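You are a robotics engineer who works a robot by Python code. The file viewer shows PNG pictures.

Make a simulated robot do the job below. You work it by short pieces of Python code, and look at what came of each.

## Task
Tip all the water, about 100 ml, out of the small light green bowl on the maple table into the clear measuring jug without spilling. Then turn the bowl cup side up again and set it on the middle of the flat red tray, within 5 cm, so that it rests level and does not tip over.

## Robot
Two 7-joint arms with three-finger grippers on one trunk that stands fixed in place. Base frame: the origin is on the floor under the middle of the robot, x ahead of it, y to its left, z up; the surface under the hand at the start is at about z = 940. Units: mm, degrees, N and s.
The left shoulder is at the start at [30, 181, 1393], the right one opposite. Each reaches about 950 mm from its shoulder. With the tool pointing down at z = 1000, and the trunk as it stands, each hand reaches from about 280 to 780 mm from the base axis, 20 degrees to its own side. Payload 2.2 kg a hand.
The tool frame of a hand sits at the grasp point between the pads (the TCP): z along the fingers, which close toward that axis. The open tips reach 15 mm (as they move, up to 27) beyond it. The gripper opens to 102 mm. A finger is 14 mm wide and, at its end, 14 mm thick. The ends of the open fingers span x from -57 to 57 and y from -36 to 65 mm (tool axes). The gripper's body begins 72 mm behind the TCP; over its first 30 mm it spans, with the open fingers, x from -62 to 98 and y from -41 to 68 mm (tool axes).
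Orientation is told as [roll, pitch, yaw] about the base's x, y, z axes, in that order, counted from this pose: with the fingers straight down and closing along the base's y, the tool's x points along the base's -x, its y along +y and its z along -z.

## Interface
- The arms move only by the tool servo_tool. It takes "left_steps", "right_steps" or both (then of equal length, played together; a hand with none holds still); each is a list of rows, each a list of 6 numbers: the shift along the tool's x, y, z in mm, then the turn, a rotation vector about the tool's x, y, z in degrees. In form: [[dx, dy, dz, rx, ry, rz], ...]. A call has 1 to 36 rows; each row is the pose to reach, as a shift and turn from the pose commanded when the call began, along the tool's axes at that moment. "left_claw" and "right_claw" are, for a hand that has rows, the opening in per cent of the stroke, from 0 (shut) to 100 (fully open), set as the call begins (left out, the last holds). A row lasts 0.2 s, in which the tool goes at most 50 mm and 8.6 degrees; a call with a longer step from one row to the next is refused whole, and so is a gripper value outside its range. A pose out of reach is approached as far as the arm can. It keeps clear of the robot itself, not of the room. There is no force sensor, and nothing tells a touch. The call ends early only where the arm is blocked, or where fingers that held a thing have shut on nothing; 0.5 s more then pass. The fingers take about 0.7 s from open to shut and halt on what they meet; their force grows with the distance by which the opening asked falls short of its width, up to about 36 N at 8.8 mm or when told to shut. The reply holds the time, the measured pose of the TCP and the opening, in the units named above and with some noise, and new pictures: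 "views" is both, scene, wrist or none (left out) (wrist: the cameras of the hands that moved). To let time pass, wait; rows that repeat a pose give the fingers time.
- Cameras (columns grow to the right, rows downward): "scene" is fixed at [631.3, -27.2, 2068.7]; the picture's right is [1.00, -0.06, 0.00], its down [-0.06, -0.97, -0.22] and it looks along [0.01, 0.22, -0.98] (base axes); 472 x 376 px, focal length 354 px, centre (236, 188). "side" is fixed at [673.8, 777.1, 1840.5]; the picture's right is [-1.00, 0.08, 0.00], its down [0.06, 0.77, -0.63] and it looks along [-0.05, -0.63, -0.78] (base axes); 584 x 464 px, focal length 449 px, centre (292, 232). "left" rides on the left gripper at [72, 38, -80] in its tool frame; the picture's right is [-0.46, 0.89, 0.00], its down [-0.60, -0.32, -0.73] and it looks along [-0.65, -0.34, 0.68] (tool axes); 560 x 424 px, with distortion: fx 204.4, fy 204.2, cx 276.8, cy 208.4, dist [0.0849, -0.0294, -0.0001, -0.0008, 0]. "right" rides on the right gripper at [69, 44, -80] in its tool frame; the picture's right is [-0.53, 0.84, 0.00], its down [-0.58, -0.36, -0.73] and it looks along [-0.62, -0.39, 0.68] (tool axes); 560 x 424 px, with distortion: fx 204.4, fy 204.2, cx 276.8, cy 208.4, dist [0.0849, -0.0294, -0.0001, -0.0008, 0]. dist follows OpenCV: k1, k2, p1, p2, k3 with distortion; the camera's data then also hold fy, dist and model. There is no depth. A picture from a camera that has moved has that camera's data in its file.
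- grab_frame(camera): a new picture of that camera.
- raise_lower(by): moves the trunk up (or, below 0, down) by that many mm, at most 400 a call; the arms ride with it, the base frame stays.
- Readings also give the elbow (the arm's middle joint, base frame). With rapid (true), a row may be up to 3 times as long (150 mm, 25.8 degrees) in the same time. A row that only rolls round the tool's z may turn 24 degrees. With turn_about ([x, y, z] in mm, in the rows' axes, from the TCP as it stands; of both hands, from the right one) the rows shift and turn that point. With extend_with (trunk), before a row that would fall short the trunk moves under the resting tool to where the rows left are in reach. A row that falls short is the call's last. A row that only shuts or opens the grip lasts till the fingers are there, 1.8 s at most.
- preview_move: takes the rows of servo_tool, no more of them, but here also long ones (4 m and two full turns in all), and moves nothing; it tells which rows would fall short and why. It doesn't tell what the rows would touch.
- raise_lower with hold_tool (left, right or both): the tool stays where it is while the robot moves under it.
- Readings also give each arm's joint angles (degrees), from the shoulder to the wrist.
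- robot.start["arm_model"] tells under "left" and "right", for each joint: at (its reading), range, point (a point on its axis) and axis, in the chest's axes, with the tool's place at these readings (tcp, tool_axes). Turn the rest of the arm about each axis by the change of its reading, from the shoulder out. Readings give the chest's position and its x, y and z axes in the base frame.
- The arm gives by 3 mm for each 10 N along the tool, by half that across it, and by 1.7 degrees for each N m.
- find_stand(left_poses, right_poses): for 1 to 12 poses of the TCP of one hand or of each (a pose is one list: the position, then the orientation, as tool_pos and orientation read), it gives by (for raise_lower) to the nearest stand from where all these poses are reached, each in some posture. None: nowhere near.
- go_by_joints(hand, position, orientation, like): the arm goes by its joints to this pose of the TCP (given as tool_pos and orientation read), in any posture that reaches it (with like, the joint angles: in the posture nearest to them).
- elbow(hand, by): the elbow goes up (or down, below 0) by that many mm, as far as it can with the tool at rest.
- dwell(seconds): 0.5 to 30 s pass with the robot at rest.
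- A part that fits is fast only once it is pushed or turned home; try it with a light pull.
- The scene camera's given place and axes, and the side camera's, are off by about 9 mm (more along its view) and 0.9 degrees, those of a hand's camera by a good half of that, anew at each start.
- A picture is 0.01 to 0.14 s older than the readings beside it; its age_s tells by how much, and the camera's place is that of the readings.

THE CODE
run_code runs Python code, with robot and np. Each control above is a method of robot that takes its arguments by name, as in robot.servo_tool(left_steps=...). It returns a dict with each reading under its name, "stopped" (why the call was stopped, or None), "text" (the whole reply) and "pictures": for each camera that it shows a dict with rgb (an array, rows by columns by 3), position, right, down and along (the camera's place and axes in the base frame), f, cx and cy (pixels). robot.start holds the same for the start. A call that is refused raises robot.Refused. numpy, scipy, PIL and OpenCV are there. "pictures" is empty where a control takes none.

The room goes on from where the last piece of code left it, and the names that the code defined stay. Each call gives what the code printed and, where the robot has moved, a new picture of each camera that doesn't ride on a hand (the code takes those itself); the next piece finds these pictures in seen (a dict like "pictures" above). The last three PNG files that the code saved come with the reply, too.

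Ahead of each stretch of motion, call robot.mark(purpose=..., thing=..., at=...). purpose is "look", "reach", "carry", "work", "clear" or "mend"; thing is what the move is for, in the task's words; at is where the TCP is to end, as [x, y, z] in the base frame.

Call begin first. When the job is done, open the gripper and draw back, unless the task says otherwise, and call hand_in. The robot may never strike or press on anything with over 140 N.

Request:
begin()

```text
The code runs in /workdir/runs/start0.
t: 0.0
left_tool_pos: [445.0, 401.6, 1387.8]
left_orientation: [-0.1, 0.1, 0.0]
left_opening: 100.2
left_joint angles: [17.3, 3.2, 9.8, 95.4, -20.8, 66.8, -9.8]
left_elbow: [116.6, 327.9, 1721.0]
right_tool_pos: [493.6, -36.2, 1399.8]
right_orientation: [-0.1, 0.1, 0.0]
right_opening: 99.4
right_joint angles: [-25.2, 16.7, 17.0, 86.2, -19.3, 70.0, 33.4]
right_elbow: [201.9, -214.7, 1715.8]
trunk travel left (down, up): [-477.0, 63.0]
chest position: [3.4, 1.5, 1391.6]
chest axes: [[1.0, 0.0, -0.0026], [0.0, 1.0, -0.0011], [0.0026, 0.0011, 1.0]]
at 0 s; pictures: scene, side
```

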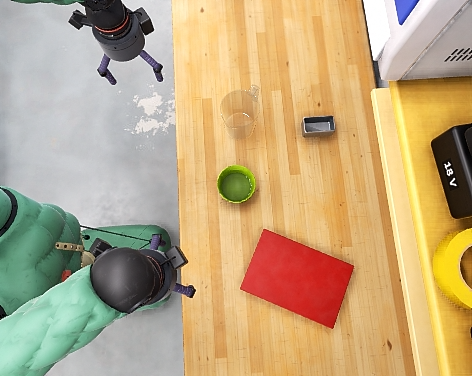

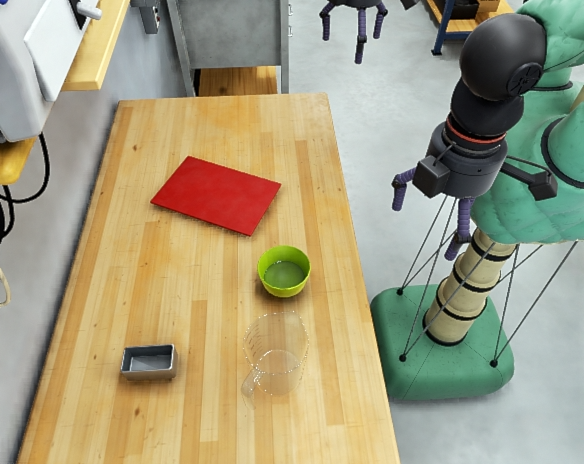

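```python
from PIL import Image
import cv2, json
print(robot.start.keys())
print(robot.start['arm_model'])
P={}
for c in ['scene','side','left','right']:
    r=robot.grab_frame(camera=c)
    P[c]=r['pictures'][c]
    print(c,{k:v for k,v in P[c].items() if k!='rgb'})
def crop(p,box,s,name):
    im=Image.fromarray(p['rgb']).crop(box)
    im=im.resize((im.width*s,im.height*s),Image.BICUBIC); im.save(name)
crop(P['scene'],(196,70,286,220),7,'a.png')
crop(P['side'],(225,230,335,415),6,'b.png')
Image.fromarray(np.hstack([P['left']['rgb'],P['right']['rgb']])).save('c.png')
```

```text
dict_keys(['stopped', 'text', 't', 'left_tool_pos', 'left_orientation', 'left_opening', 'left_joint angles', 'left_elbow', 'right_tool_pos', 'right_orientation', 'right_opening', 'right_joint angles', 'right_elbow', 'trunk travel left (down, up)', 'chest position', 'chest axes', 'pictures', 'arm_model'])
{'left': {'at': [17.28, 3.23, 9.81, 95.36, -20.84, 66.76, -9.8], 'range': [[-129.0, 129.0], [-84.0, 118.0], [-26.0, 95.0], [2.0, 147.0], [-164.0, 164.0], [-115.0, 115.0], [-172.0, 172.0]], 'point': [[26.7, 122.5, -155.8], [26.3, 179.8, 1.6], [35.9, 246.6, 176.2], [111.2, 328.1, 331.7], [222.9, 361.2, 321.2], [436.1, 398.1, 229.4], [436.4, 398.1, 159.4]], 'axis': [[-0.0025, 0.3419, 0.9397], [-0.2961, 0.8973, -0.3273], [-0.2961, 0.8973, -0.3273], [-0.2961, 0.8973, -0.3273], [-0.9071, -0.1569, 0.3906], [-0.1703, 0.9854, 0.0003], [-0.0043, -0.001, 1.0]], 'slides': [False, False, False, False, False, False, False], 'tcp': [437.1, 398.3, 0.9], 'tool_axes': [[-1.0, -0.0001, -0.0043], [-0.0001, 1.0, 0.001], [0.0043, 0.001, -1.0]]}, 'right': {'at': [-25.17, 16.68, 16.99, 86.18, -19.32, 69.97, 33.42], 'range': [[-129.0, 129.0], [-84.0, 118.0], [-26.0, 95.0], [2.0, 147.0], [-164.0, 164.0], [-115.0, 115.0],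 [-172.0, 172.0]], 'point': [[26.7, -125.1, -156.1], [26.3, -182.7, 1.2], [74.5, -223.0, 177.6], [196.7, -215.2, 324.2], [300.6, -161.8, 320.6], [485.3, -40.1, 241.0], [485.6, -40.0, 171.0]], 'axis': [[0.0025, 0.3439, -0.939], [-0.4261, 0.8499, 0.3101], [-0.4261, 0.8499, 0.3101], [-0.4261, 0.8499, 0.3101], [0.7859, 0.5175, -0.3385], [-0.5504, 0.8349, -0.0013], [0.0043, 0.0013, -1.0]], 'slides': [False, False, False, False, False, False, False], 'tcp': [486.3, -39.8, 12.5], 'tool_axes': [[-1.0, 0.0006, -0.0043], [0.0006, 1.0, 0.0013], [0.0043, 0.0013, -1.0]]}}
scene {'position': array([ 631.3,  -27.2, 2068.7]), 'right': array([ 0.9981, -0.0612,  0.    ]), 'down': array([-0.0597, -0.9735, -0.2208]), 'along': array([ 0.0135,  0.2204, -0.9753]), 'f': 354.3, 'cx': 236.0, 'cy': 188.0, 'age_s': 0.026}
side {'position': array([ 673.8,  777.1, 1840.5]), 'right': array([-0.9971,  0.0762,  0.    ]), 'down': array([ 0.059 ,  0.7729, -0.6317]), 'along': array([-0.0481, -0.6299, -0.7752]), 'f': 449.4, 'cx': 292.0, 'cy': 232.0, 'age_s': 0.027}
left {'position': array([ 372.6,  437.8, 1466.2]), 'right': array([4.648e-01, 8.855e-01, 1.000e-04]), 'down': array([ 0.605 , -0.3176,  0.7301]), 'along': array([ 0.6465, -0.3392, -0.6834]), 'f': 204.4, 'cx': 276.8, 'cy': 208.4, 'fy': 204.2, 'dist': array([ 0.0849, -0.0294, -0.0001, -0.0008,  0.    ]), 'model': 'radial', 'age_s': 0.032}
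right {'position': array([ 425.1,    5.7, 1480.7]), 'right': array([ 0.5351,  0.8448, -0.0016]), 'down': array([ 0.5774, -0.3644,  0.7306]), 'along': array([ 0.6166, -0.3919, -0.6828]), 'f': 204.4, 'cx': 276.8, 'cy': 208.4, 'fy': 204.2, 'dist': array([ 0.0849, -0.0294, -0.0001, -0.0008,  0.    ]), 'model': 'radial', 'age_s': 0.044}
at 0 s; pictures: a.png, b.png, c.png
```

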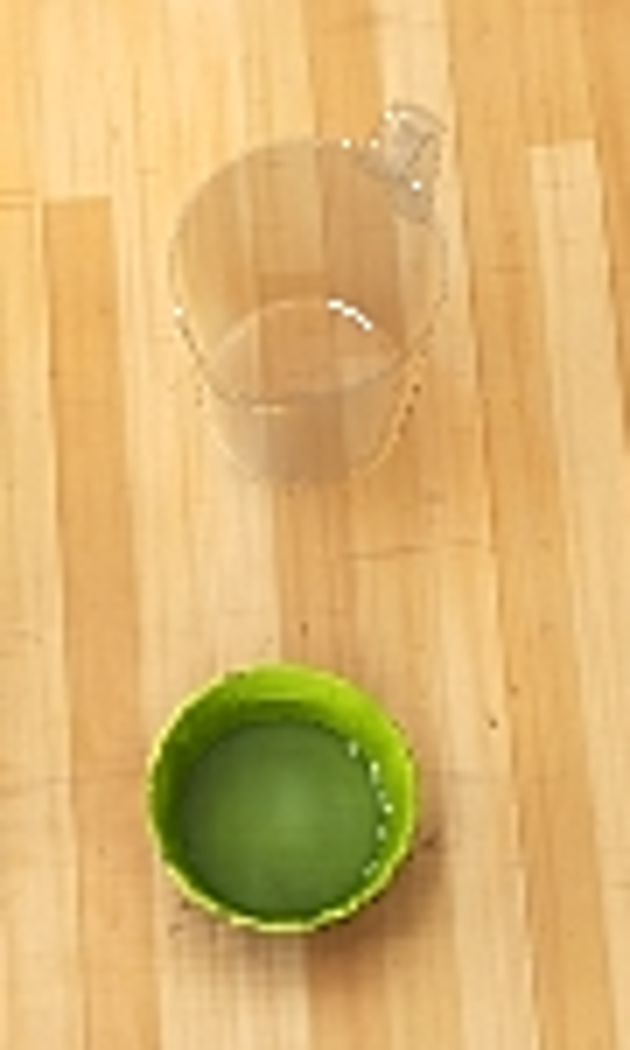

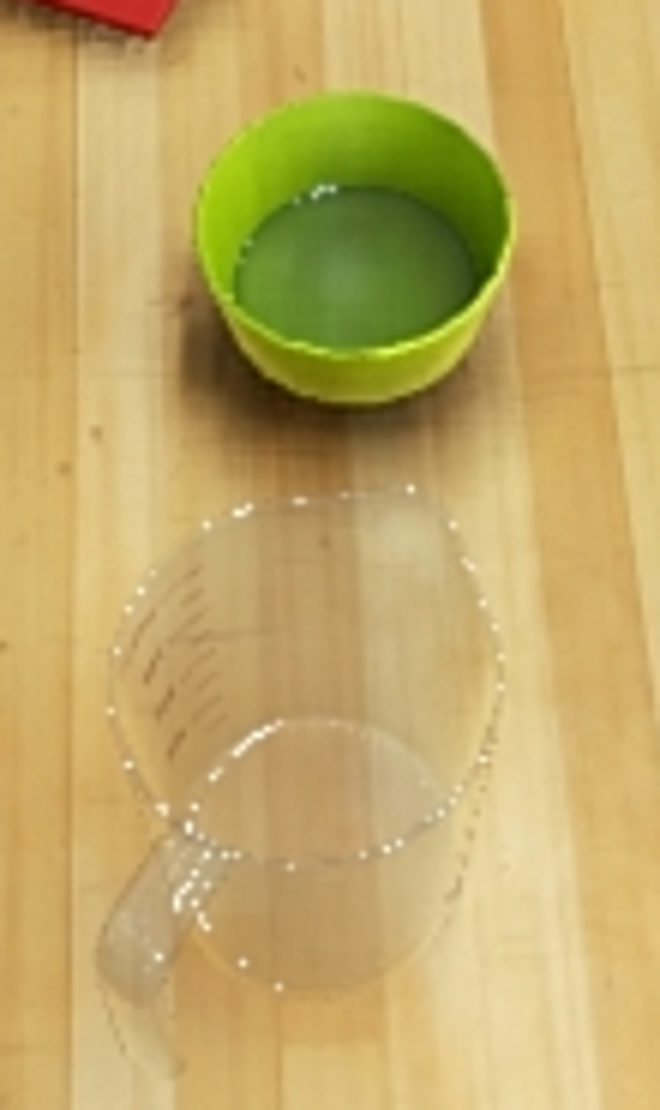

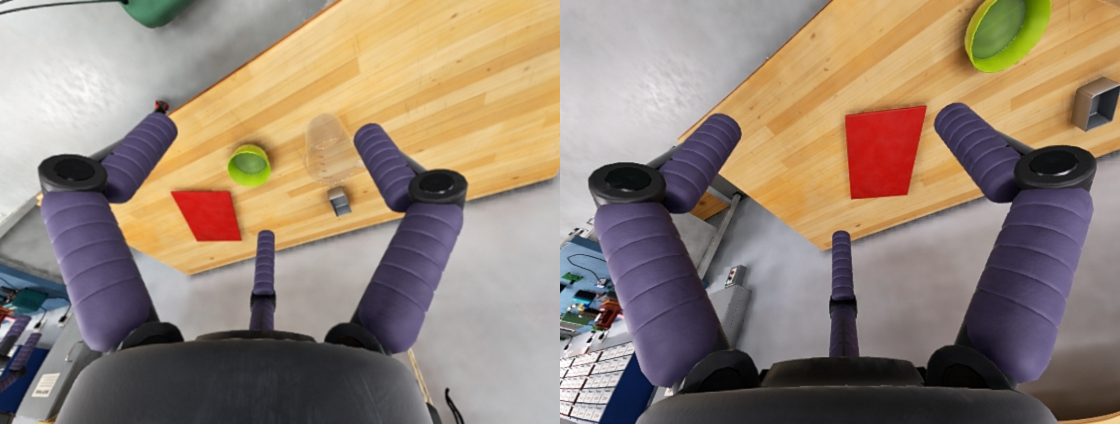

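```python
def ray(p,u,v):
    if 'dist' in p:
        K=np.array([[p['f'],0,p['cx']],[0,p['fy'],p['cy']],[0,0,1]])
        x,y=cv2.undistortPointsIter(np.array([[[u,v]]],float),K,np.array(p['dist']),None,None,(3,100,1e-9))[0,0]
    else:
        x,y=(u-p['cx'])/p['f'],(v-p['cy'])/p['f']
    d=p['right']*x+p['down']*y+p['along']
    return np.array(p['position']),d/np.linalg.norm(d)
def proj(p,X):
    X=np.atleast_2d(X)-p['position']
    z=X@p['along'];x=X@p['right']/z;y=X@p['down']/z
    if 'dist' in p:
        k1,k2,p1,p2,k3=p['dist'];r2=x*x+y*y
        s=1+k1*r2+k2*r2*r2
        x,y=x*s+2*p1*x*y+p2*(r2+2*x*x),y*s+p1*(r2+2*y*y)+2*p2*x*y
    return np.c_[p['cx']+p['f']*x,p['cy']+p.get('fy',p['f'])*y]
def onz(p,u,v,z):
    o,d=ray(p,u,v);return o+d*(z-o[2])/d[2]
def tri(obs):
    A=np.zeros((3,3));b=np.zeros(3);R=[]
    for p,u,v in obs:
        o,d=ray(p,u,v);M=np.eye(3)-np.outer(d,d);A+=M;b+=M@o;R.append((o,M))
    X=np.linalg.solve(A,b)
    return X,[round(np.linalg.norm(M@(X-o)),1) for o,M in R]
crop(P['left'],(160,100,370,255),5,'a.png')
crop(P['right'],(270,0,510,210),5,'b.png')
a=Image.fromarray(P['scene']['rgb']).crop((230,220,365,340)).resize((135*5,120*5),Image.BICUBIC)
b=Image.fromarray(P['side']['rgb']).crop((145,135,290,255)).resize((145*5,120*5),Image.BICUBIC)
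Image.fromarray(np.hstack([a,b])).save('c.png')
```

```text
at 0 s; pictures: a.png, b.png, c.png
```

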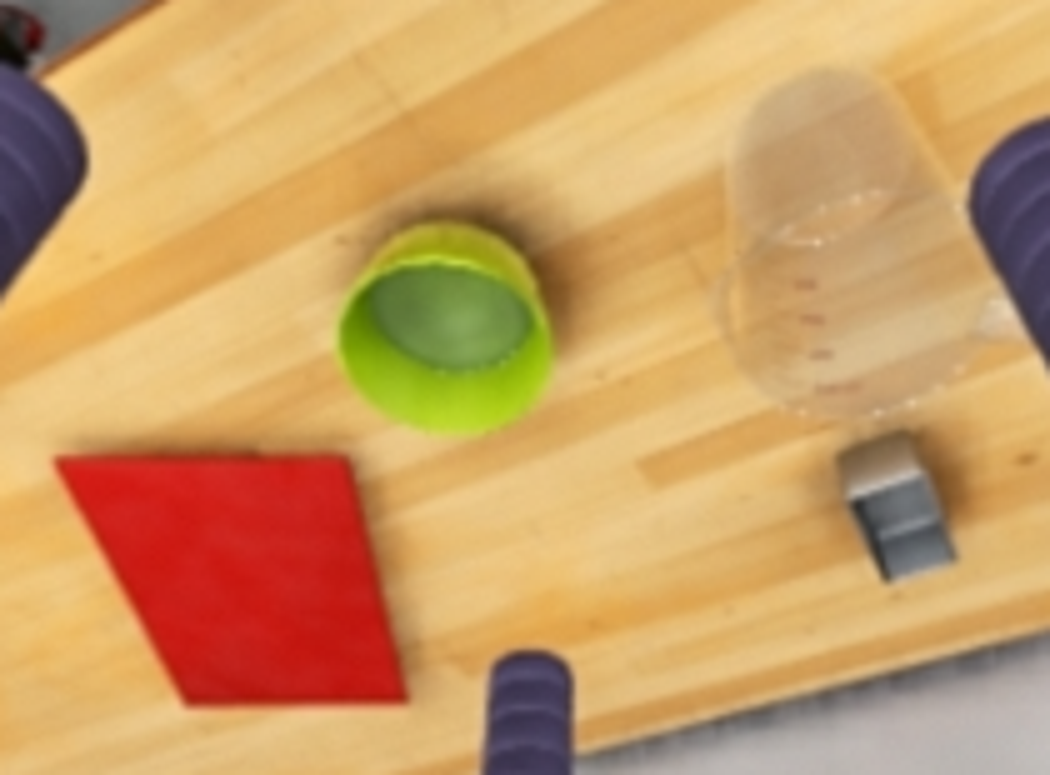

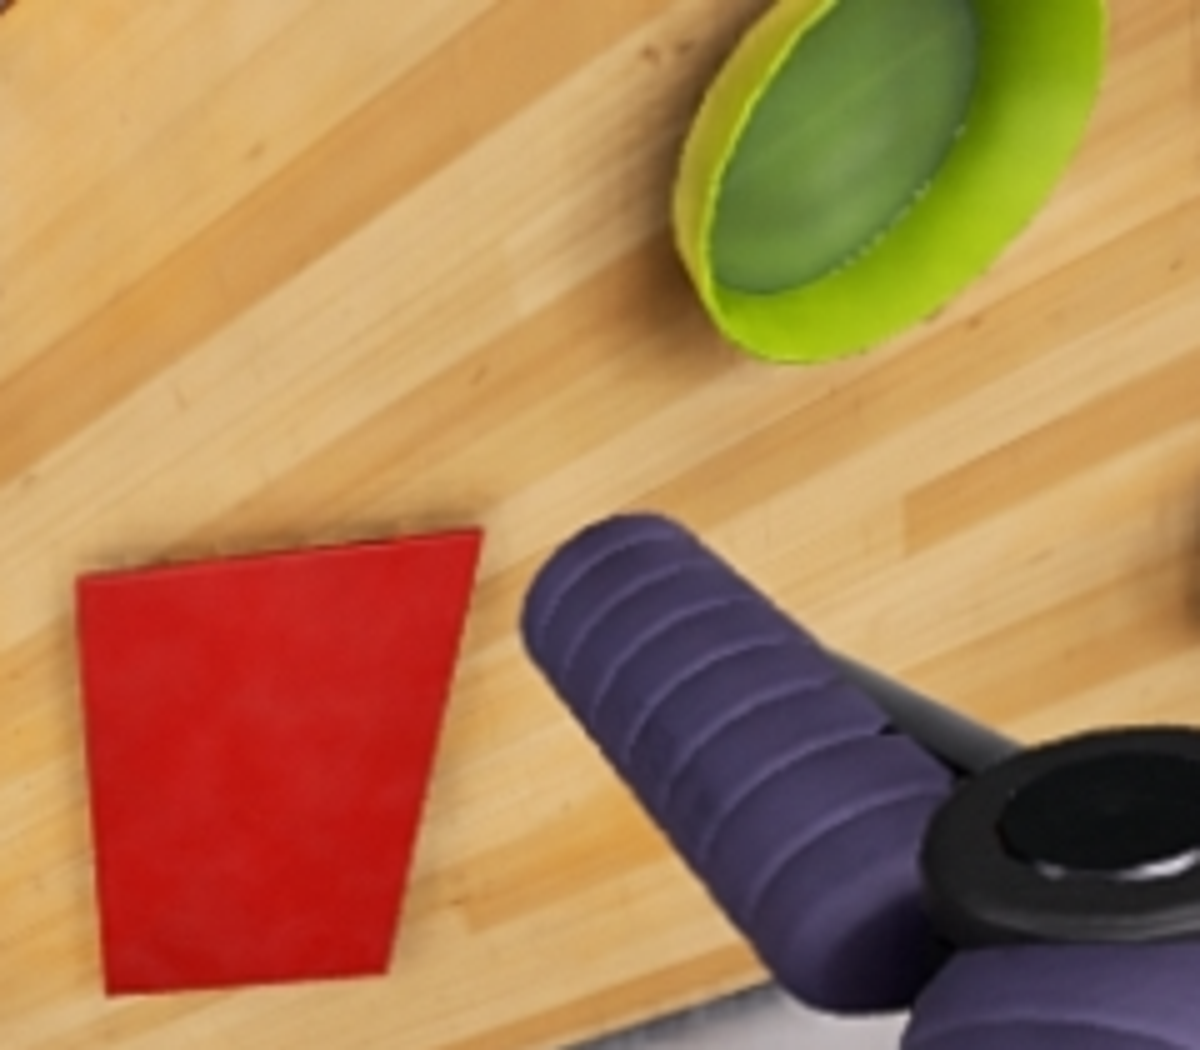

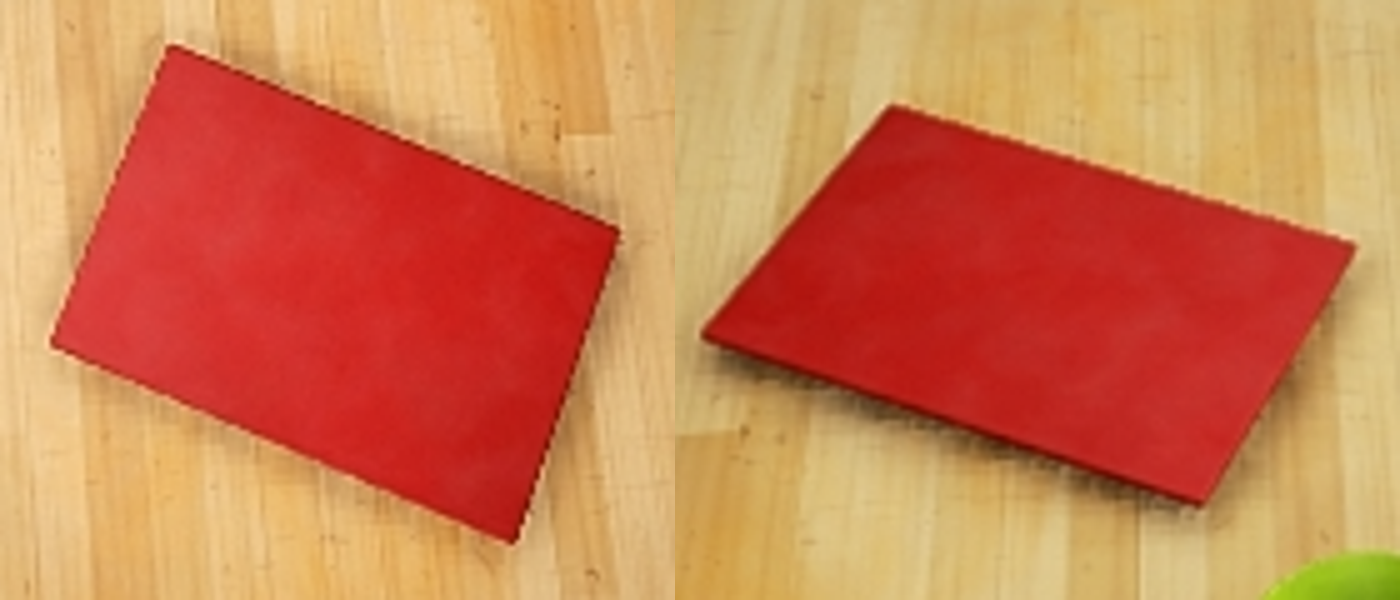

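```python
from scipy.optimize import least_squares
from scipy.spatial.transform import Rotation as Rot
def cc(pts,off,s): return np.array(pts,float)/s+np.array(off)
tray={'scene':cc([(170,43),(621,232),(515,545),(50,345)],(230,220),5),
'side':cc([(529,499),(26,333),(217,103),(683,243)],(145,135),5),
'left':cc([(347,457),(408,703),(186,707),(54,458)],(160,100),5),
'right':cc([(484,531),(388,974),(106,996),(77,580)],(270,0),5)}
T0=[]
for i in range(4):
    X,e=tri([(P[c],*tray[c][i]) for c in tray]);T0.append(X);print(X.round(1),e)
rim={'scene':cc([(283,662),(148,795),(418,797),(280,932),(187,703),(380,703),(378,893),(187,893)],(196,70),7),
'side':cc([(355,90),(195,222),(516,220),(350,359),(240,131),(470,129),(245,323),(465,322)],(225,230),6),
'left':cc([(338,335),(440,257),(553,355),(455,436),(375,405),(520,288),(375,273),(525,412)],(160,100),5),
'right':cc([(830,0),(752,100),(706,240),(725,328),(800,364),(900,338),(1000,255),(1075,140),(1108,20)],(270,0),5)}
jrim={'scene':cc([(310,140),(170,265),(447,265),(345,144),(178,312),(205,178),(400,365),(340,396)],(196,70),7),
'side':cc([(110,711),(117,651),(141,590),(207,525),(243,511),(128,765),(162,808),(290,866),(390,850),(441,815),(484,759),(501,686)],(225,230),6),
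'left':cc([(878,412),(911,402),(805,412),(958,370),(745,370)],(160,100),5)}
jbot={'scene':cc([(333,304),(367,325),(290,299),(245,318)],(196,70),7),
'side':cc([(275,724),(240,748),(215,775),(332,722),(400,748),(435,785)],(225,230),6),
'left':cc([(817,242),(790,240)],(160,100),5)}
water={'scene':cc([(283,722),(353,748),(375,770),(388,808),(382,832),(370,868),(183,810)],(196,70),7),
'side':cc([(355,187),(320,191),(247,242),(234,280),(476,265),(440,212)],(225,230),6),
'left':cc([(370,300),(440,372),(490,370),(533,325)],(160,100),5),
'right':cc([(760,294),(850,262),(922,192),(962,130),(977,40)],(270,0),5)}
def adj(p,d):
    q=dict(p);R=Rot.from_rotvec(np.radians(d[3:])).as_matrix()
    q['position']=p['position']+d[:3]
    for k in('right','down','along'):q[k]=R@p[k]
    return q
cams=['scene','side','left','right'];sig={'scene':(7,.6),'side':(7,.6),'left':(3.5,.35),'right':(3.5,.35)}
th=np.linspace(0,2*np.pi,721)
def circ(c,r): return np.c_[c[0]+r*np.cos(th),c[1]+r*np.sin(th),np.full_like(th,c[2])]
def cres(q,pts,c,r):
    out=[]
    for u,v in pts:
        X=onz(q,u,v,c[2]);d=X[:2]-c[:2];n=np.linalg.norm(d)
        Y=np.r_[c[:2]+d/n*r,c[2]];t=np.r_[-d[1],d[0],0]/n
        a,b=proj(q,[Y,Y+t]);tt=(b-a)/np.linalg.norm(b-a)
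        out.append(tt[0]*(v-a[1])-tt[1]*(u-a[0]))
    return out
def res(x):
    r=[];T=np.c_[x[24:32].reshape(4,2),np.full(4,x[32])]
    for i,c in enumerate(cams):
        d=x[6*i:6*i+6];q=adj(P[c],d)
        r+=list(d[:3]/sig[c][0])+list(d[3:]/sig[c][1])
        r+=list((proj(q,T)-tray[c]).ravel()/.4)
        r+=list(np.array(cres(q,rim[c],x[33:36],x[36]))/.4)
        r+=list(np.array(cres(q,water[c],np.r_[x[33:35],x[43]],x[44]))/.6)
        if c in jrim:
            r+=list(np.array(cres(q,jrim[c],x[37:40],x[40]))/.6)
            r+=list(np.array(cres(q,jbot[c],np.r_[x[37:39],x[41]],x[42]))/.6)
    return np.array(r)
x0=np.r_[np.zeros(24),np.array(T0)[:,:2].ravel(),948,648,225,1000,58,660,430,1080,58,945,42,965,45]
s=least_squares(res,x0);x=s.x
np.set_printoptions(suppress=True,precision=2,linewidth=150)
sd=np.sqrt(np.diag(np.linalg.inv(s.jac.T@s.jac)))
print(s.cost,len(s.fun));print(x[:24].reshape(4,6));print('tray',x[24:33],sd[24:33]);print('rim',x[33:37],sd[33:37]);print('jug',x[37:43],sd[37:43]);print('water',x[43:],sd[43:])
Q={c:adj(P[c],x[6*i:6*i+6]) for i,c in enumerate(cams)}
```

```text
[717.1  79.8 960.2] [np.float64(12.1), np.float64(14.2), np.float64(10.0), np.float64(7.8)]
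[982.3 -53.  957.3] [np.float64(13.6), np.float64(16.0), np.float64(11.6), np.float64(8.6)]
[ 895.1 -228.3  957.2] [np.float64(14.2), np.float64(16.4), np.float64(11.3), np.float64(7.9)]
[630.6 -95.5 957.9] [np.float64(11.1), np.float64(14.5), np.float64(10.4), np.float64(7.1)]
30.983012017204697 148
[[-2.34  1.96 -4.95 -0.56  0.36 -0.6 ]
 [-8.03 -1.41 -3.59  0.7   0.08  0.31]
 [ 0.2   4.47  3.8  -0.23 -0.13  0.06]
 [ 2.39 -4.61 -1.67  0.2  -0.26 -0.17]]
tray [ 717.89   76.84  982.9   -56.08  894.76 -231.7   629.91  -98.71  950.86] [3.57 3.22 5.2  4.18 4.86 5.05 3.39 3.99 5.79]
rim [ 641.51  215.62 1009.27   59.17] [3.1  2.77 4.96 0.44]
jug [ 667.67  428.17 1082.62   58.68  948.67   44.59] [3.2  2.97 4.52 0.52 7.42 1.92]
water [964.59  46.43] [5.54 0.69]
at 0 s; pictures: none, as the robot has not moved
```

```python
R0=np.diag([-1.,1,-1])
def ori2R(o): return Rot.from_euler('xyz',o,degrees=True).as_matrix()@R0
def R2ori(R): return Rot.from_matrix(R@R0.T).as_euler('xyz',degrees=True)
def avg(c,n=6):
    ps=[robot.grab_frame(camera=c)['pictures'][c] for _ in range(n)]
    p=dict(ps[0]);p['rgb']=np.mean([q['rgb'] for q in ps],0).round().astype(np.uint8)
    for k in('position','right','down','along'):p[k]=np.mean([q[k] for q in ps],0)
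    return p
crop(P['left'],(0,90,560,424),2,'a.png')
crop(P['side'],(300,0,560,280),4,'b.png')
crop(P['scene'],(50,0,190,100),7,'c.png')
```

```text
at 0 s; pictures: a.png, b.png, c.png
```

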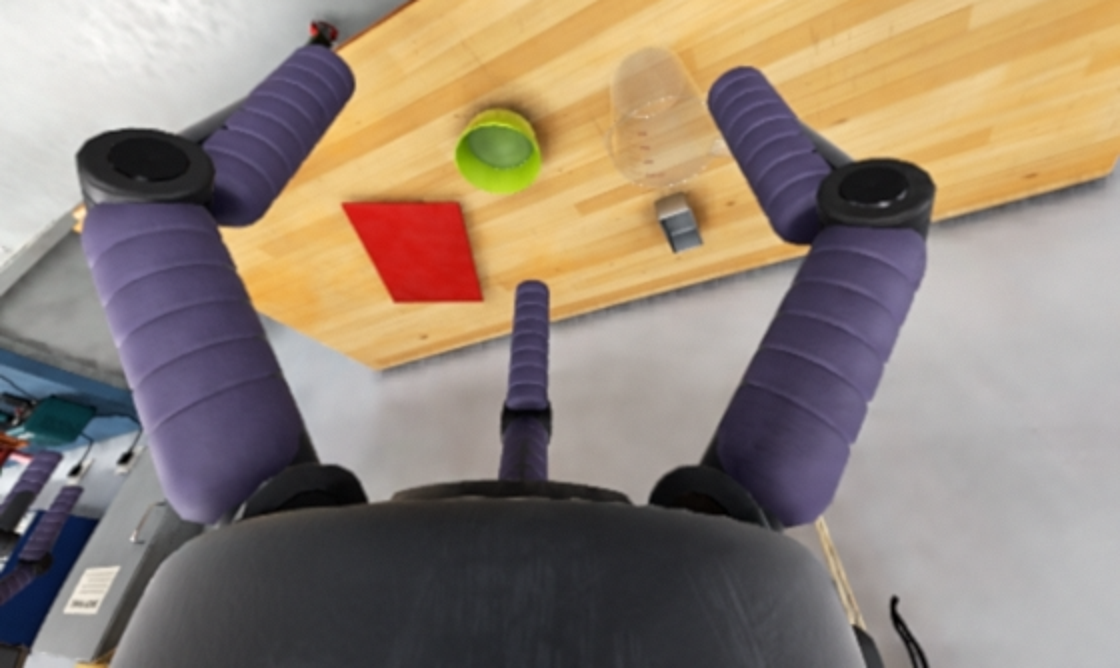

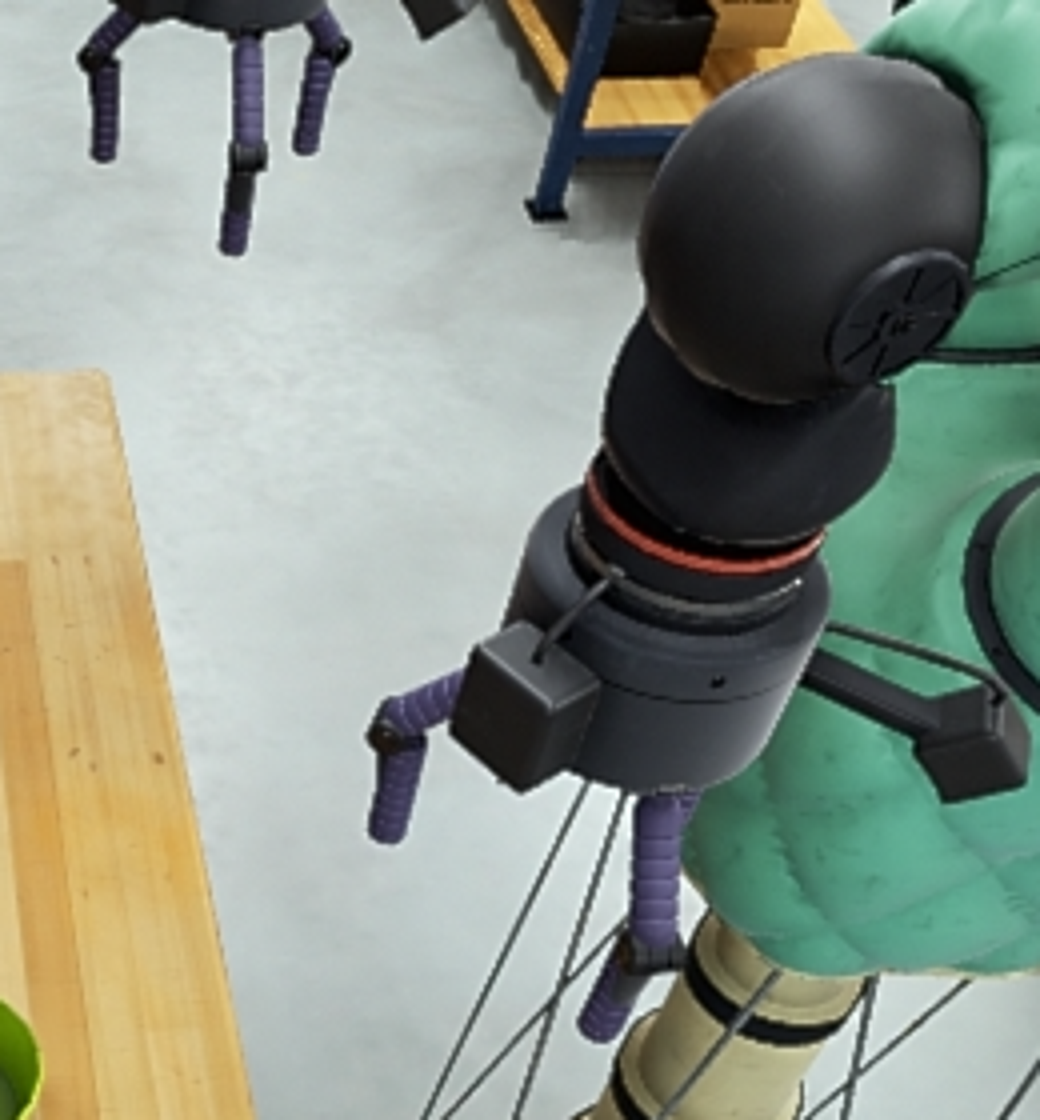

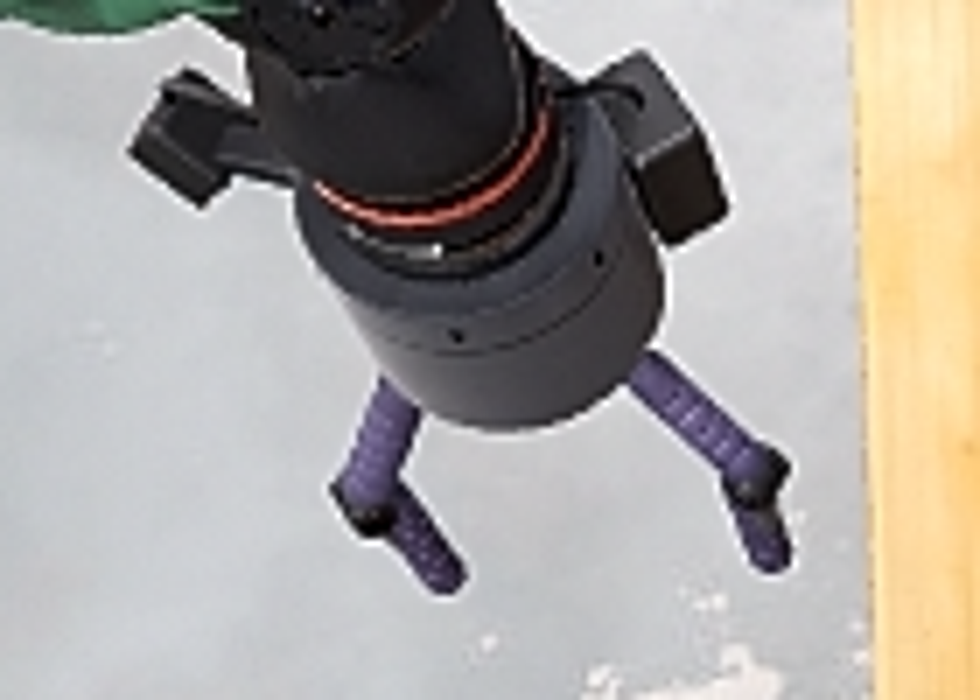

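```python
A={c:avg(c,6) for c in cams}
for c in cams: Q[c]['rgb']=A[c]['rgb']
BC=x[33:35].copy();RZ=x[35]
# visual hull profile: largest circle at every height which projects into the green mask
def gmask(p,s=6):
    im=cv2.resize(p['rgb'],None,fx=s,fy=s,interpolation=cv2.INTER_CUBIC).astype(float)
    return im
def overlay(p,box,s,curves,cols=None):
    im=np.array(Image.fromarray(p['rgb']).crop(box).resize(((box[2]-box[0])*s,(box[3]-box[1])*s),Image.BICUBIC))
    for i,C in enumerate(curves):
        uv=(proj(p,C)-box[:2])*s
        for u,v in uv[::max(1,len(uv)//120)]:
            if abs(u)<1e4 and abs(v)<1e4: cv2.circle(im,(int(u),int(v)),1,[(255,0,0),(0,0,255),(255,0,255),(0,255,255),(255,255,255)][i%5],-1)
    return im
prof=[(0,59.2),(-22,54.5),(-44.7,48.8),(-58,42),(-67,34)]
cv=[circ(np.r_[BC,RZ+h],r) for h,r in prof]
Image.fromarray(np.hstack([overlay(Q['side'],(250,238,320,308),10,cv),overlay(Q['side'],(250,238,320,308),10,[])])).save('a.png')
Image.fromarray(np.hstack([overlay(Q['left'],(220,135,280,195),11,cv),overlay(Q['left'],(220,135,280,195),11,[])])).save('b.png')
Image.fromarray(np.hstack([overlay(Q['right'],(395,0,495,80),7,cv),overlay(Q['right'],(395,0,495,80),7,[])])).save('c.png')
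```

```text
at 0 s; pictures: a.png, b.png, c.png
```

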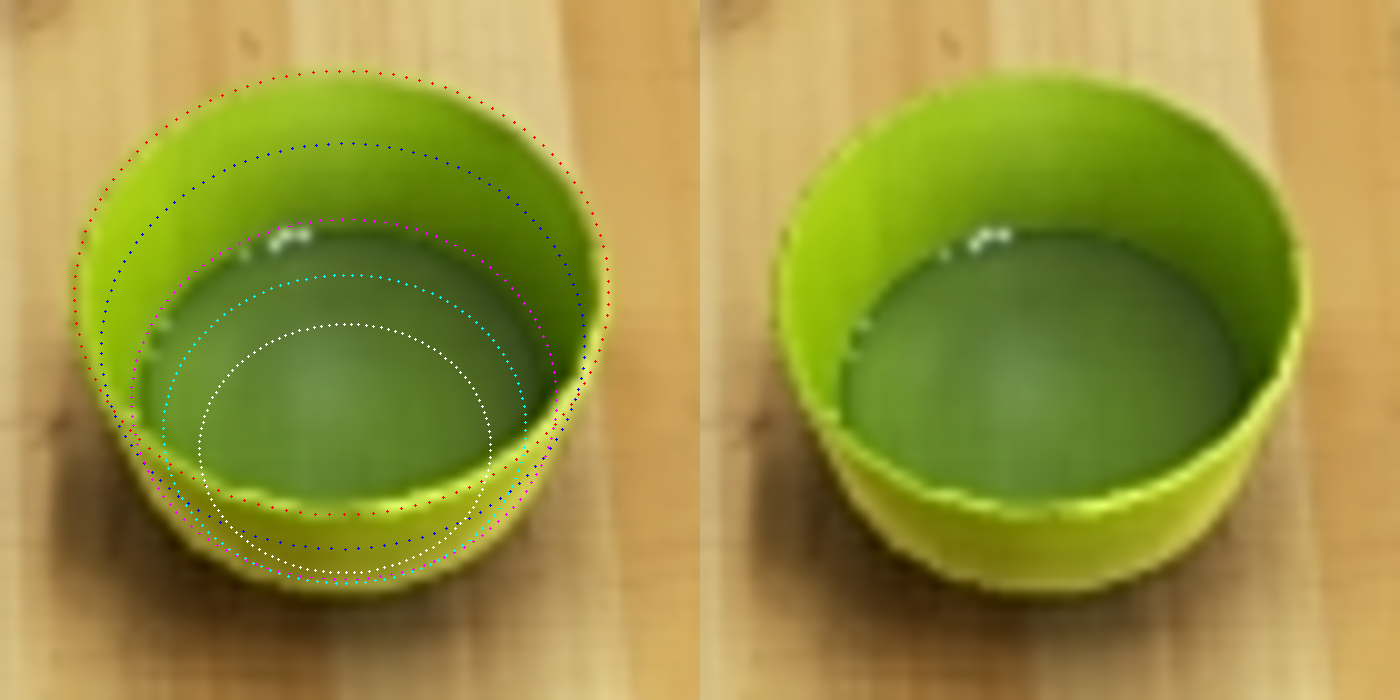

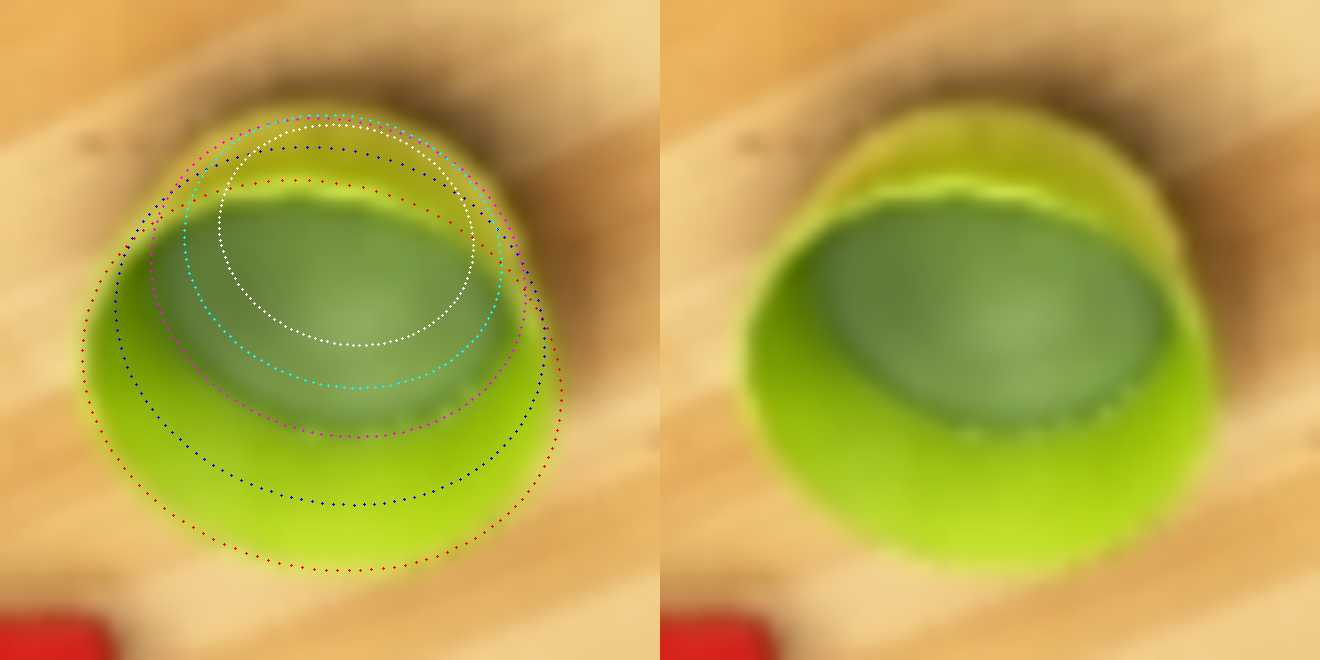

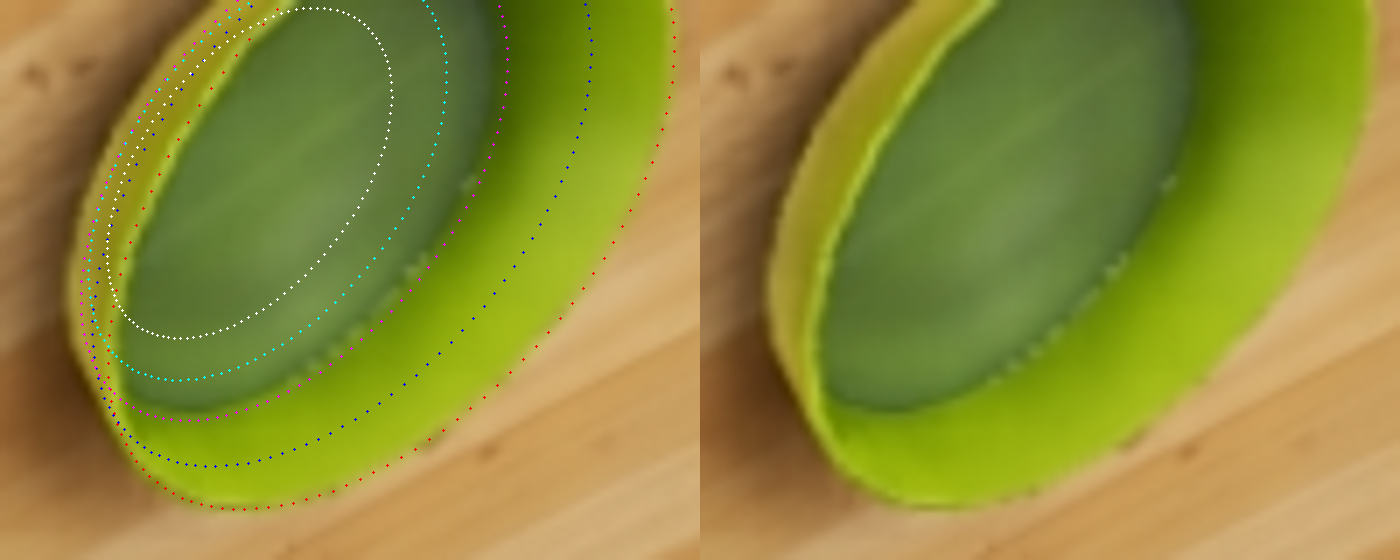

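```python
JC=x[37:39].copy();JZ=x[39];TC=x[24:32].reshape(4,2).mean(0);TZ=x[32]
AM=robot.start['arm_model']
def fk(h,q,chest):
    m=AM[h];R=np.eye(3);t=np.zeros(3);pts=[]
    for i in range(7):
        p=np.array(m['point'][i]);a=np.array(m['axis'][i]);a=a/np.linalg.norm(a)
        pts.append(R@p+t)
        Ri=Rot.from_rotvec(a*np.radians(q[i]-m['at'][i])).as_matrix()
        t=t+R@(p-Ri@p);R=R@Ri
    C=np.array(robot.start['chest axes']).T
    return C@(R@np.array(m['tcp'])+t)+chest, C@R@np.array(m['tool_axes']).T, np.array(pts)@C.T+chest
def ik(h,p,R,q0,chest):
    rg=np.array(AM[h]['range'])
    def f(q):
        a,b,_=fk(h,q,chest)
        return np.r_[a-p,Rot.from_matrix(b@R.T).as_rotvec()*300,(q-q0)*.01]
    s=least_squares(f,np.clip(q0,rg[:,0]+.01,rg[:,1]-.01),bounds=(rg[:,0],rg[:,1]))
    return s.x,np.linalg.norm(s.fun[:6])
def az(a): return np.array([np.cos(np.radians(a)),np.sin(np.radians(a)),0.])
Z=np.array([0,0,1.])
def rv(a,d): return Rot.from_rotvec(np.array(a)*np.radians(d)).as_matrix()
def grasp(c,phi,lean=11,depth=7,r=58.5):
    o=az(phi);R=rv(np.cross(Z,o),lean)@ori2R([0,0,phi-150])
    return np.array(c)+o*r-Z*depth,R
def pourpose(phi,psi,tilt,lip):
    p,R=grasp([0,0,0],phi);l=az(psi)*58.5;Rt=rv(np.cross(Z,az(psi)),tilt)
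    return lip+Rt@(p-l),Rt@R
ch0=np.array(robot.start['chest position']);q0=np.array(robot.start['left_joint angles'])
print(fk('left',q0,ch0)[0],TC)
phi,psi=240,105
poses=[grasp(np.r_[BC,RZ],phi)]+[pourpose(phi,psi,t,np.r_[JC,JZ+h]-az(psi)*b) for t,h,b in[(0,40,75),(25,40,45),(50,32,25),(80,22,20),(110,20,15)]]+[grasp(np.r_[TC,TZ+67],162)]
for dz in(0,-100,-160):
    q=q0
    for p,R in poses:
        q,e=ik('left',p,R,q,ch0+Z*dz);print(dz,p.round(0),R2ori(R).round(0),q.round(0),round(e,1))
L=lambda p,R:[float(v) for v in np.r_[p,R2ori(R)]]
print(robot.find_stand(left_poses=[L(*p) for p in poses])['text'])
for sh in(5,10,15,20,30):
    print(sh,robot.find_stand(left_poses=[L(*p) for p in poses[:-1]]+[L(*grasp(np.r_[TC,TZ+67]+az(162)*sh,162))])['text'])
```

```text
[ 440.09  399.72 1390.96] [806.37 -77.41]
0 [ 612.  165. 1002.] [ -6. -10.  90.] [  1.  48.  43.  52. -49.  41. 127.] 0.0
0 [ 673.  249. 1116.] [ -6. -10.  90.] [  4.  45.  32.  49. -38.  52. 109.] 0.0
0 [ 664.  284. 1158.] [-12.  15.  90.] [15. 35. 33. 54. -3. 45. 77.] 0.0
0 [ 652.  326. 1187.] [-20.  39.  87.] [27. 35. 33. 49. 30. 58. 48.] 0.0
0 [ 639.  375. 1202.] [-42.  66.  68.] [38. 51. 25. 38. 53. 84. 38.] 0.0
0 [ 624.  430. 1199.] [-134.   72.  -20.] [ 45.  87.  -1.  20.  77. 110.  50.] 0.0
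0 [ 751.  -59. 1011.] [ -6. -10.  12.] [-13. 108. -11.  18. -21.  60.  33.] 6.3
-100 [ 612.  165. 1002.] [ -6. -10.  90.] [ -3.  38.  38.  63. -44.  45. 125.] 0.0
-100 [ 673.  249. 1116.] [ -6. -10.  90.] [  1.  39.  26.  55. -35.  59. 106.] 0.0
-100 [ 664.  284. 1158.] [-12.  15.  90.] [12. 30. 25. 59. -3. 53. 80.] 0.0
-100 [ 652.  326. 1187.] [-20.  39.  87.] [24. 30. 25. 56. 28. 63. 55.] 0.0
-100 [ 639.  375. 1202.] [-42.  66.  68.] [36. 41. 21. 47. 54. 85. 43.] 0.0
-100 [ 624.  430. 1199.] [-134.   72.  -20.] [ 43.  62.  12.  34.  77. 107.  47.] 0.0
-100 [ 751.  -59. 1011.] [ -6. -10.  12.] [-16.  87.   8.  15. -21.  65.  34.] 0.0
-160 [ 612.  165. 1002.] [ -6. -10.  90.] [ -5.  34.  32.  68. -41.  49. 123.] 0.0
-160 [ 673.  249. 1116.] [ -6. -10.  90.] [ -1.  37.  20.  57. -33.  64. 104.] 0.0
-160 [ 664.  284. 1158.] [-12.  15.  90.] [10. 29. 19. 60. -4. 59. 81.] 0.0
-160 [ 652.  326. 1187.] [-20.  39.  87.] [22. 29. 19. 57. 26. 67. 59.] 0.0
-160 [ 639.  375. 1202.] [-42.  66.  68.] [34. 38. 17. 50. 54. 87. 47.] 0.0
-160 [ 624.  430. 1199.] [-134.   72.  -20.] [ 42.  55.  12.  41.  78. 106.  49.] 0.0
-160 [ 751.  -59. 1011.] [ -6. -10.  12.] [-17.  80.   8.  20. -20.  67.  35.] 0.0
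by: None
5 by: None
10 by: None
15 by: None
20 by: None
30 by: None
at 0 s; pictures: scene, side
```

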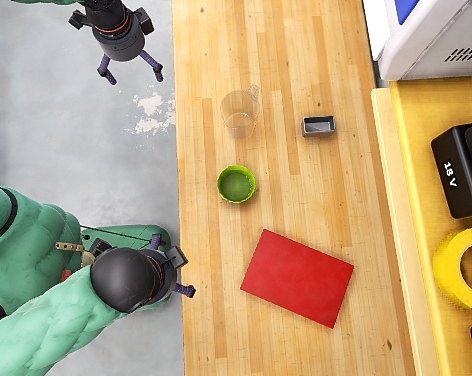

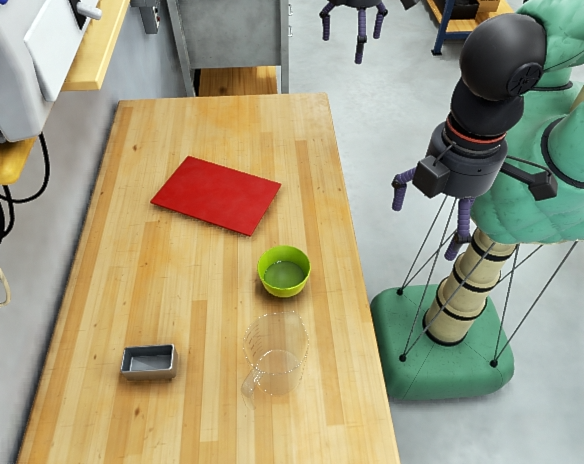

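```python
for p in poses: print(p[0].round(0),robot.find_stand(left_poses=[L(*p)])['text'])
for d in [(-30,10),(-60,20),(-100,30),(0,40),(0,100),(0,160),(-150,50)]:
    g=grasp(np.r_[TC+d,TZ+67],162)
    print(d,robot.find_stand(left_poses=[L(*g)])['text'])
# same distance, other bearing
for a in(-10,0,10,20):
    c=np.array([30,181,TZ+67])+az(a)*818
    print(a,robot.find_stand(left_poses=[L(*grasp(c,a+180))])['text'])
def rel(p0,Ra,p,R): return [float(v) for v in np.r_[Ra.T@(p-p0),Rot.from_matrix(Ra.T@R).as_rotvec(degrees=True)]]
pL=np.array(robot.start['left_tool_pos']);RL=ori2R(robot.start['left_orientation'])
print(robot.preview_move(left_steps=[rel(pL,RL,*p) for p in poses])['text'])
```

```text
[ 612.  165. 1002.] by: -100.0
[ 673.  249. 1116.] by: 0.0
[ 664.  284. 1158.] by: 0.0
[ 652.  326. 1187.] by: 0.0
[ 639.  375. 1202.] by: -100.0
[ 624.  430. 1199.] by: -200.0
[ 751.  -59. 1011.] by: None
(-30, 10) by: None
(-60, 20) by: -300.0
(-100, 30) by: -300.0
(0, 40) by: None
(0, 100) by: None
(0, 160) by: -100.0
(-150, 50) by: 0.0
-10 by: None
0 by: None
10 by: None
20 by: None
left hand would fall short: row 7 (row 7: the arm is stretched; short by 7.0 mm and 1.0 degrees; no clear posture reaches the last pose from here; it does with the tool turned by [6.0, -29.0, 3.0] degrees about the base axes; with extend_with the robot looks for a place from which the rows are in reach)
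at 0 s; pictures: scene, side
```

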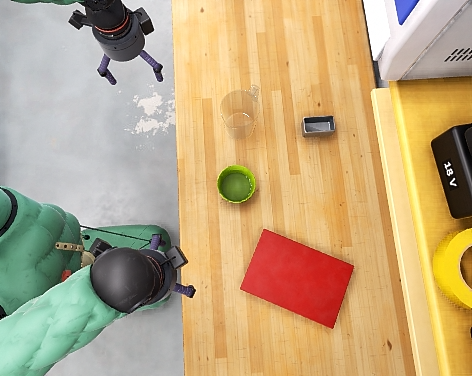

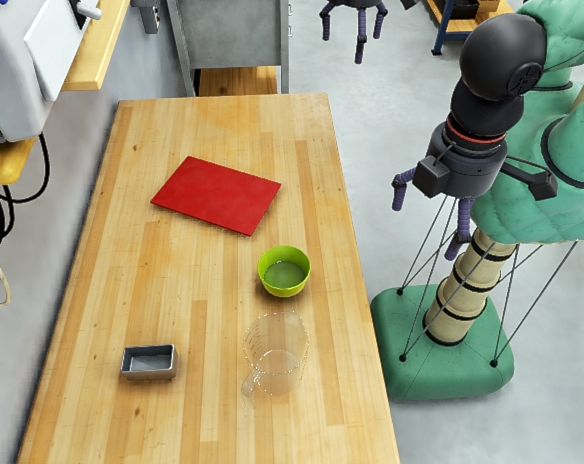

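```python
up=Z*170
print(robot.preview_move(left_steps=[rel(pL,RL,p+up,R) for p,R in poses])['text'])
for a in(5,):
    c=np.array([30,181,TZ+67])+az(a)*818+up
    print(a,robot.preview_move(left_steps=[rel(pL,RL,*grasp(c,a+180))])['text'])
pR=np.array(robot.start['right_tool_pos']);RR=ori2R(robot.start['right_orientation']);qR=np.array(robot.start['right_joint angles'])
q,e=ik('left',*poses[-1],q0,ch0-up);ptsL=fk('left',q,ch0-up)[2];print(q,ptsL)
def dense(pts): return np.vstack([np.linspace(a,b,30) for a,b in zip(pts[:-1],pts[1:])])
for d in[(0,0,0),(-20,-120,0),(-30,-180,0),(-40,-240,0)]:
    qq,e=ik('right',pR+d-up,RR,qR,ch0-up);t,_,pts=fk('right',qq,ch0-up)
    a=dense(ptsL[1:]);b=dense(np.vstack([pts[1:],t]))
    print(d,np.linalg.norm(a[:,None]-b[None],axis=2).min())
print(robot.preview_move(left_steps=[rel(pL,RL,p+up,R) for p,R in poses],right_steps=[rel(pR,RR,pR+[-30,-180,0],RR)]*len(poses))['text'])
```

```text
left hand would fall short: row 7 (row 7: the arm would meet the other arm; short by 16.0 mm and 4.0 degrees; no clear posture reaches the last pose from here; it does with the tool turned by [-8.0, -13.0, -1.0] degrees about the base axes; with extend_with the robot looks for a place from which the rows are in reach)
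5 every row is in reach
[-17.74  82.88  -3.44  31.27 -20.8   65.51  35.98] [[  29.69  123.83 1065.6 ]
 [  29.72  181.29 1222.94]
 [ 206.6   136.02 1264.2 ]
 [ 388.5    80.22 1281.33]
 [ 499.87   45.59 1290.23]
 [ 709.28  -45.84 1235.16]
 [ 721.95  -50.03 1166.45]]
(0, 0, 0) 77.41389837108629
(-20, -120, 0) 195.34623054905416
(-30, -180, 0) 254.33131015687906
(-40, -240, 0) 313.3339472476458
every row is in reach
at 0 s; pictures: scene, side
```

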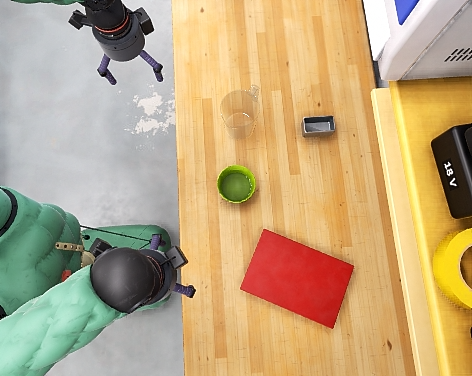

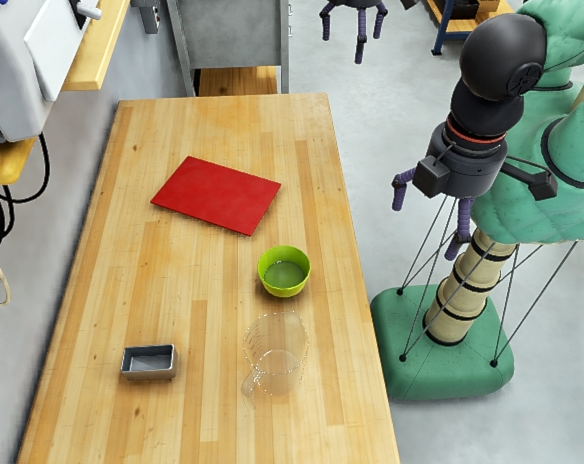

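```python
phi=235
gp,gR=grasp(np.r_[BC,RZ],phi)
robot.mark(purpose='reach',thing='small light green bowl',at=[float(v) for v in gp])
r=robot.raise_lower(by=-170);print(r['text'])
B={c:avg(c,4) for c in('left','right')}
Image.fromarray(B['left']['rgb']).resize((1120,848),Image.BICUBIC).save('a.png')
Image.fromarray(B['right']['rgb']).resize((1120,848),Image.BICUBIC).save('b.png')
```

```text
t: 2.7
left_tool_pos: [444.6, 400.8, 1218.2]
left_orientation: [-0.1, 0.1, 0.0]
left_opening: 100.2
left_joint angles: [17.3, 3.5, 9.3, 95.5, -20.8, 67.0, -9.9]
left_elbow: [116.1, 332.8, 1551.1]
right_tool_pos: [491.9, -37.2, 1231.7]
right_orientation: [-0.1, 0.0, 0.0]
right_opening: 99.4
right_joint angles: [-25.2, 16.9, 16.5, 86.2, -19.3, 70.1, 33.4]
right_elbow: [201.4, -212.3, 1543.9]
trunk travel left (down, up): [-307.0, 233.0]
chest position: [2.8, 0.2, 1221.1]
chest axes: [[1.0, 0.0, -0.0024], [0.0, 1.0, -0.001], [0.0024, 0.001, 1.0]]
at 3 s; pictures: scene, side, a.png, b.png
```

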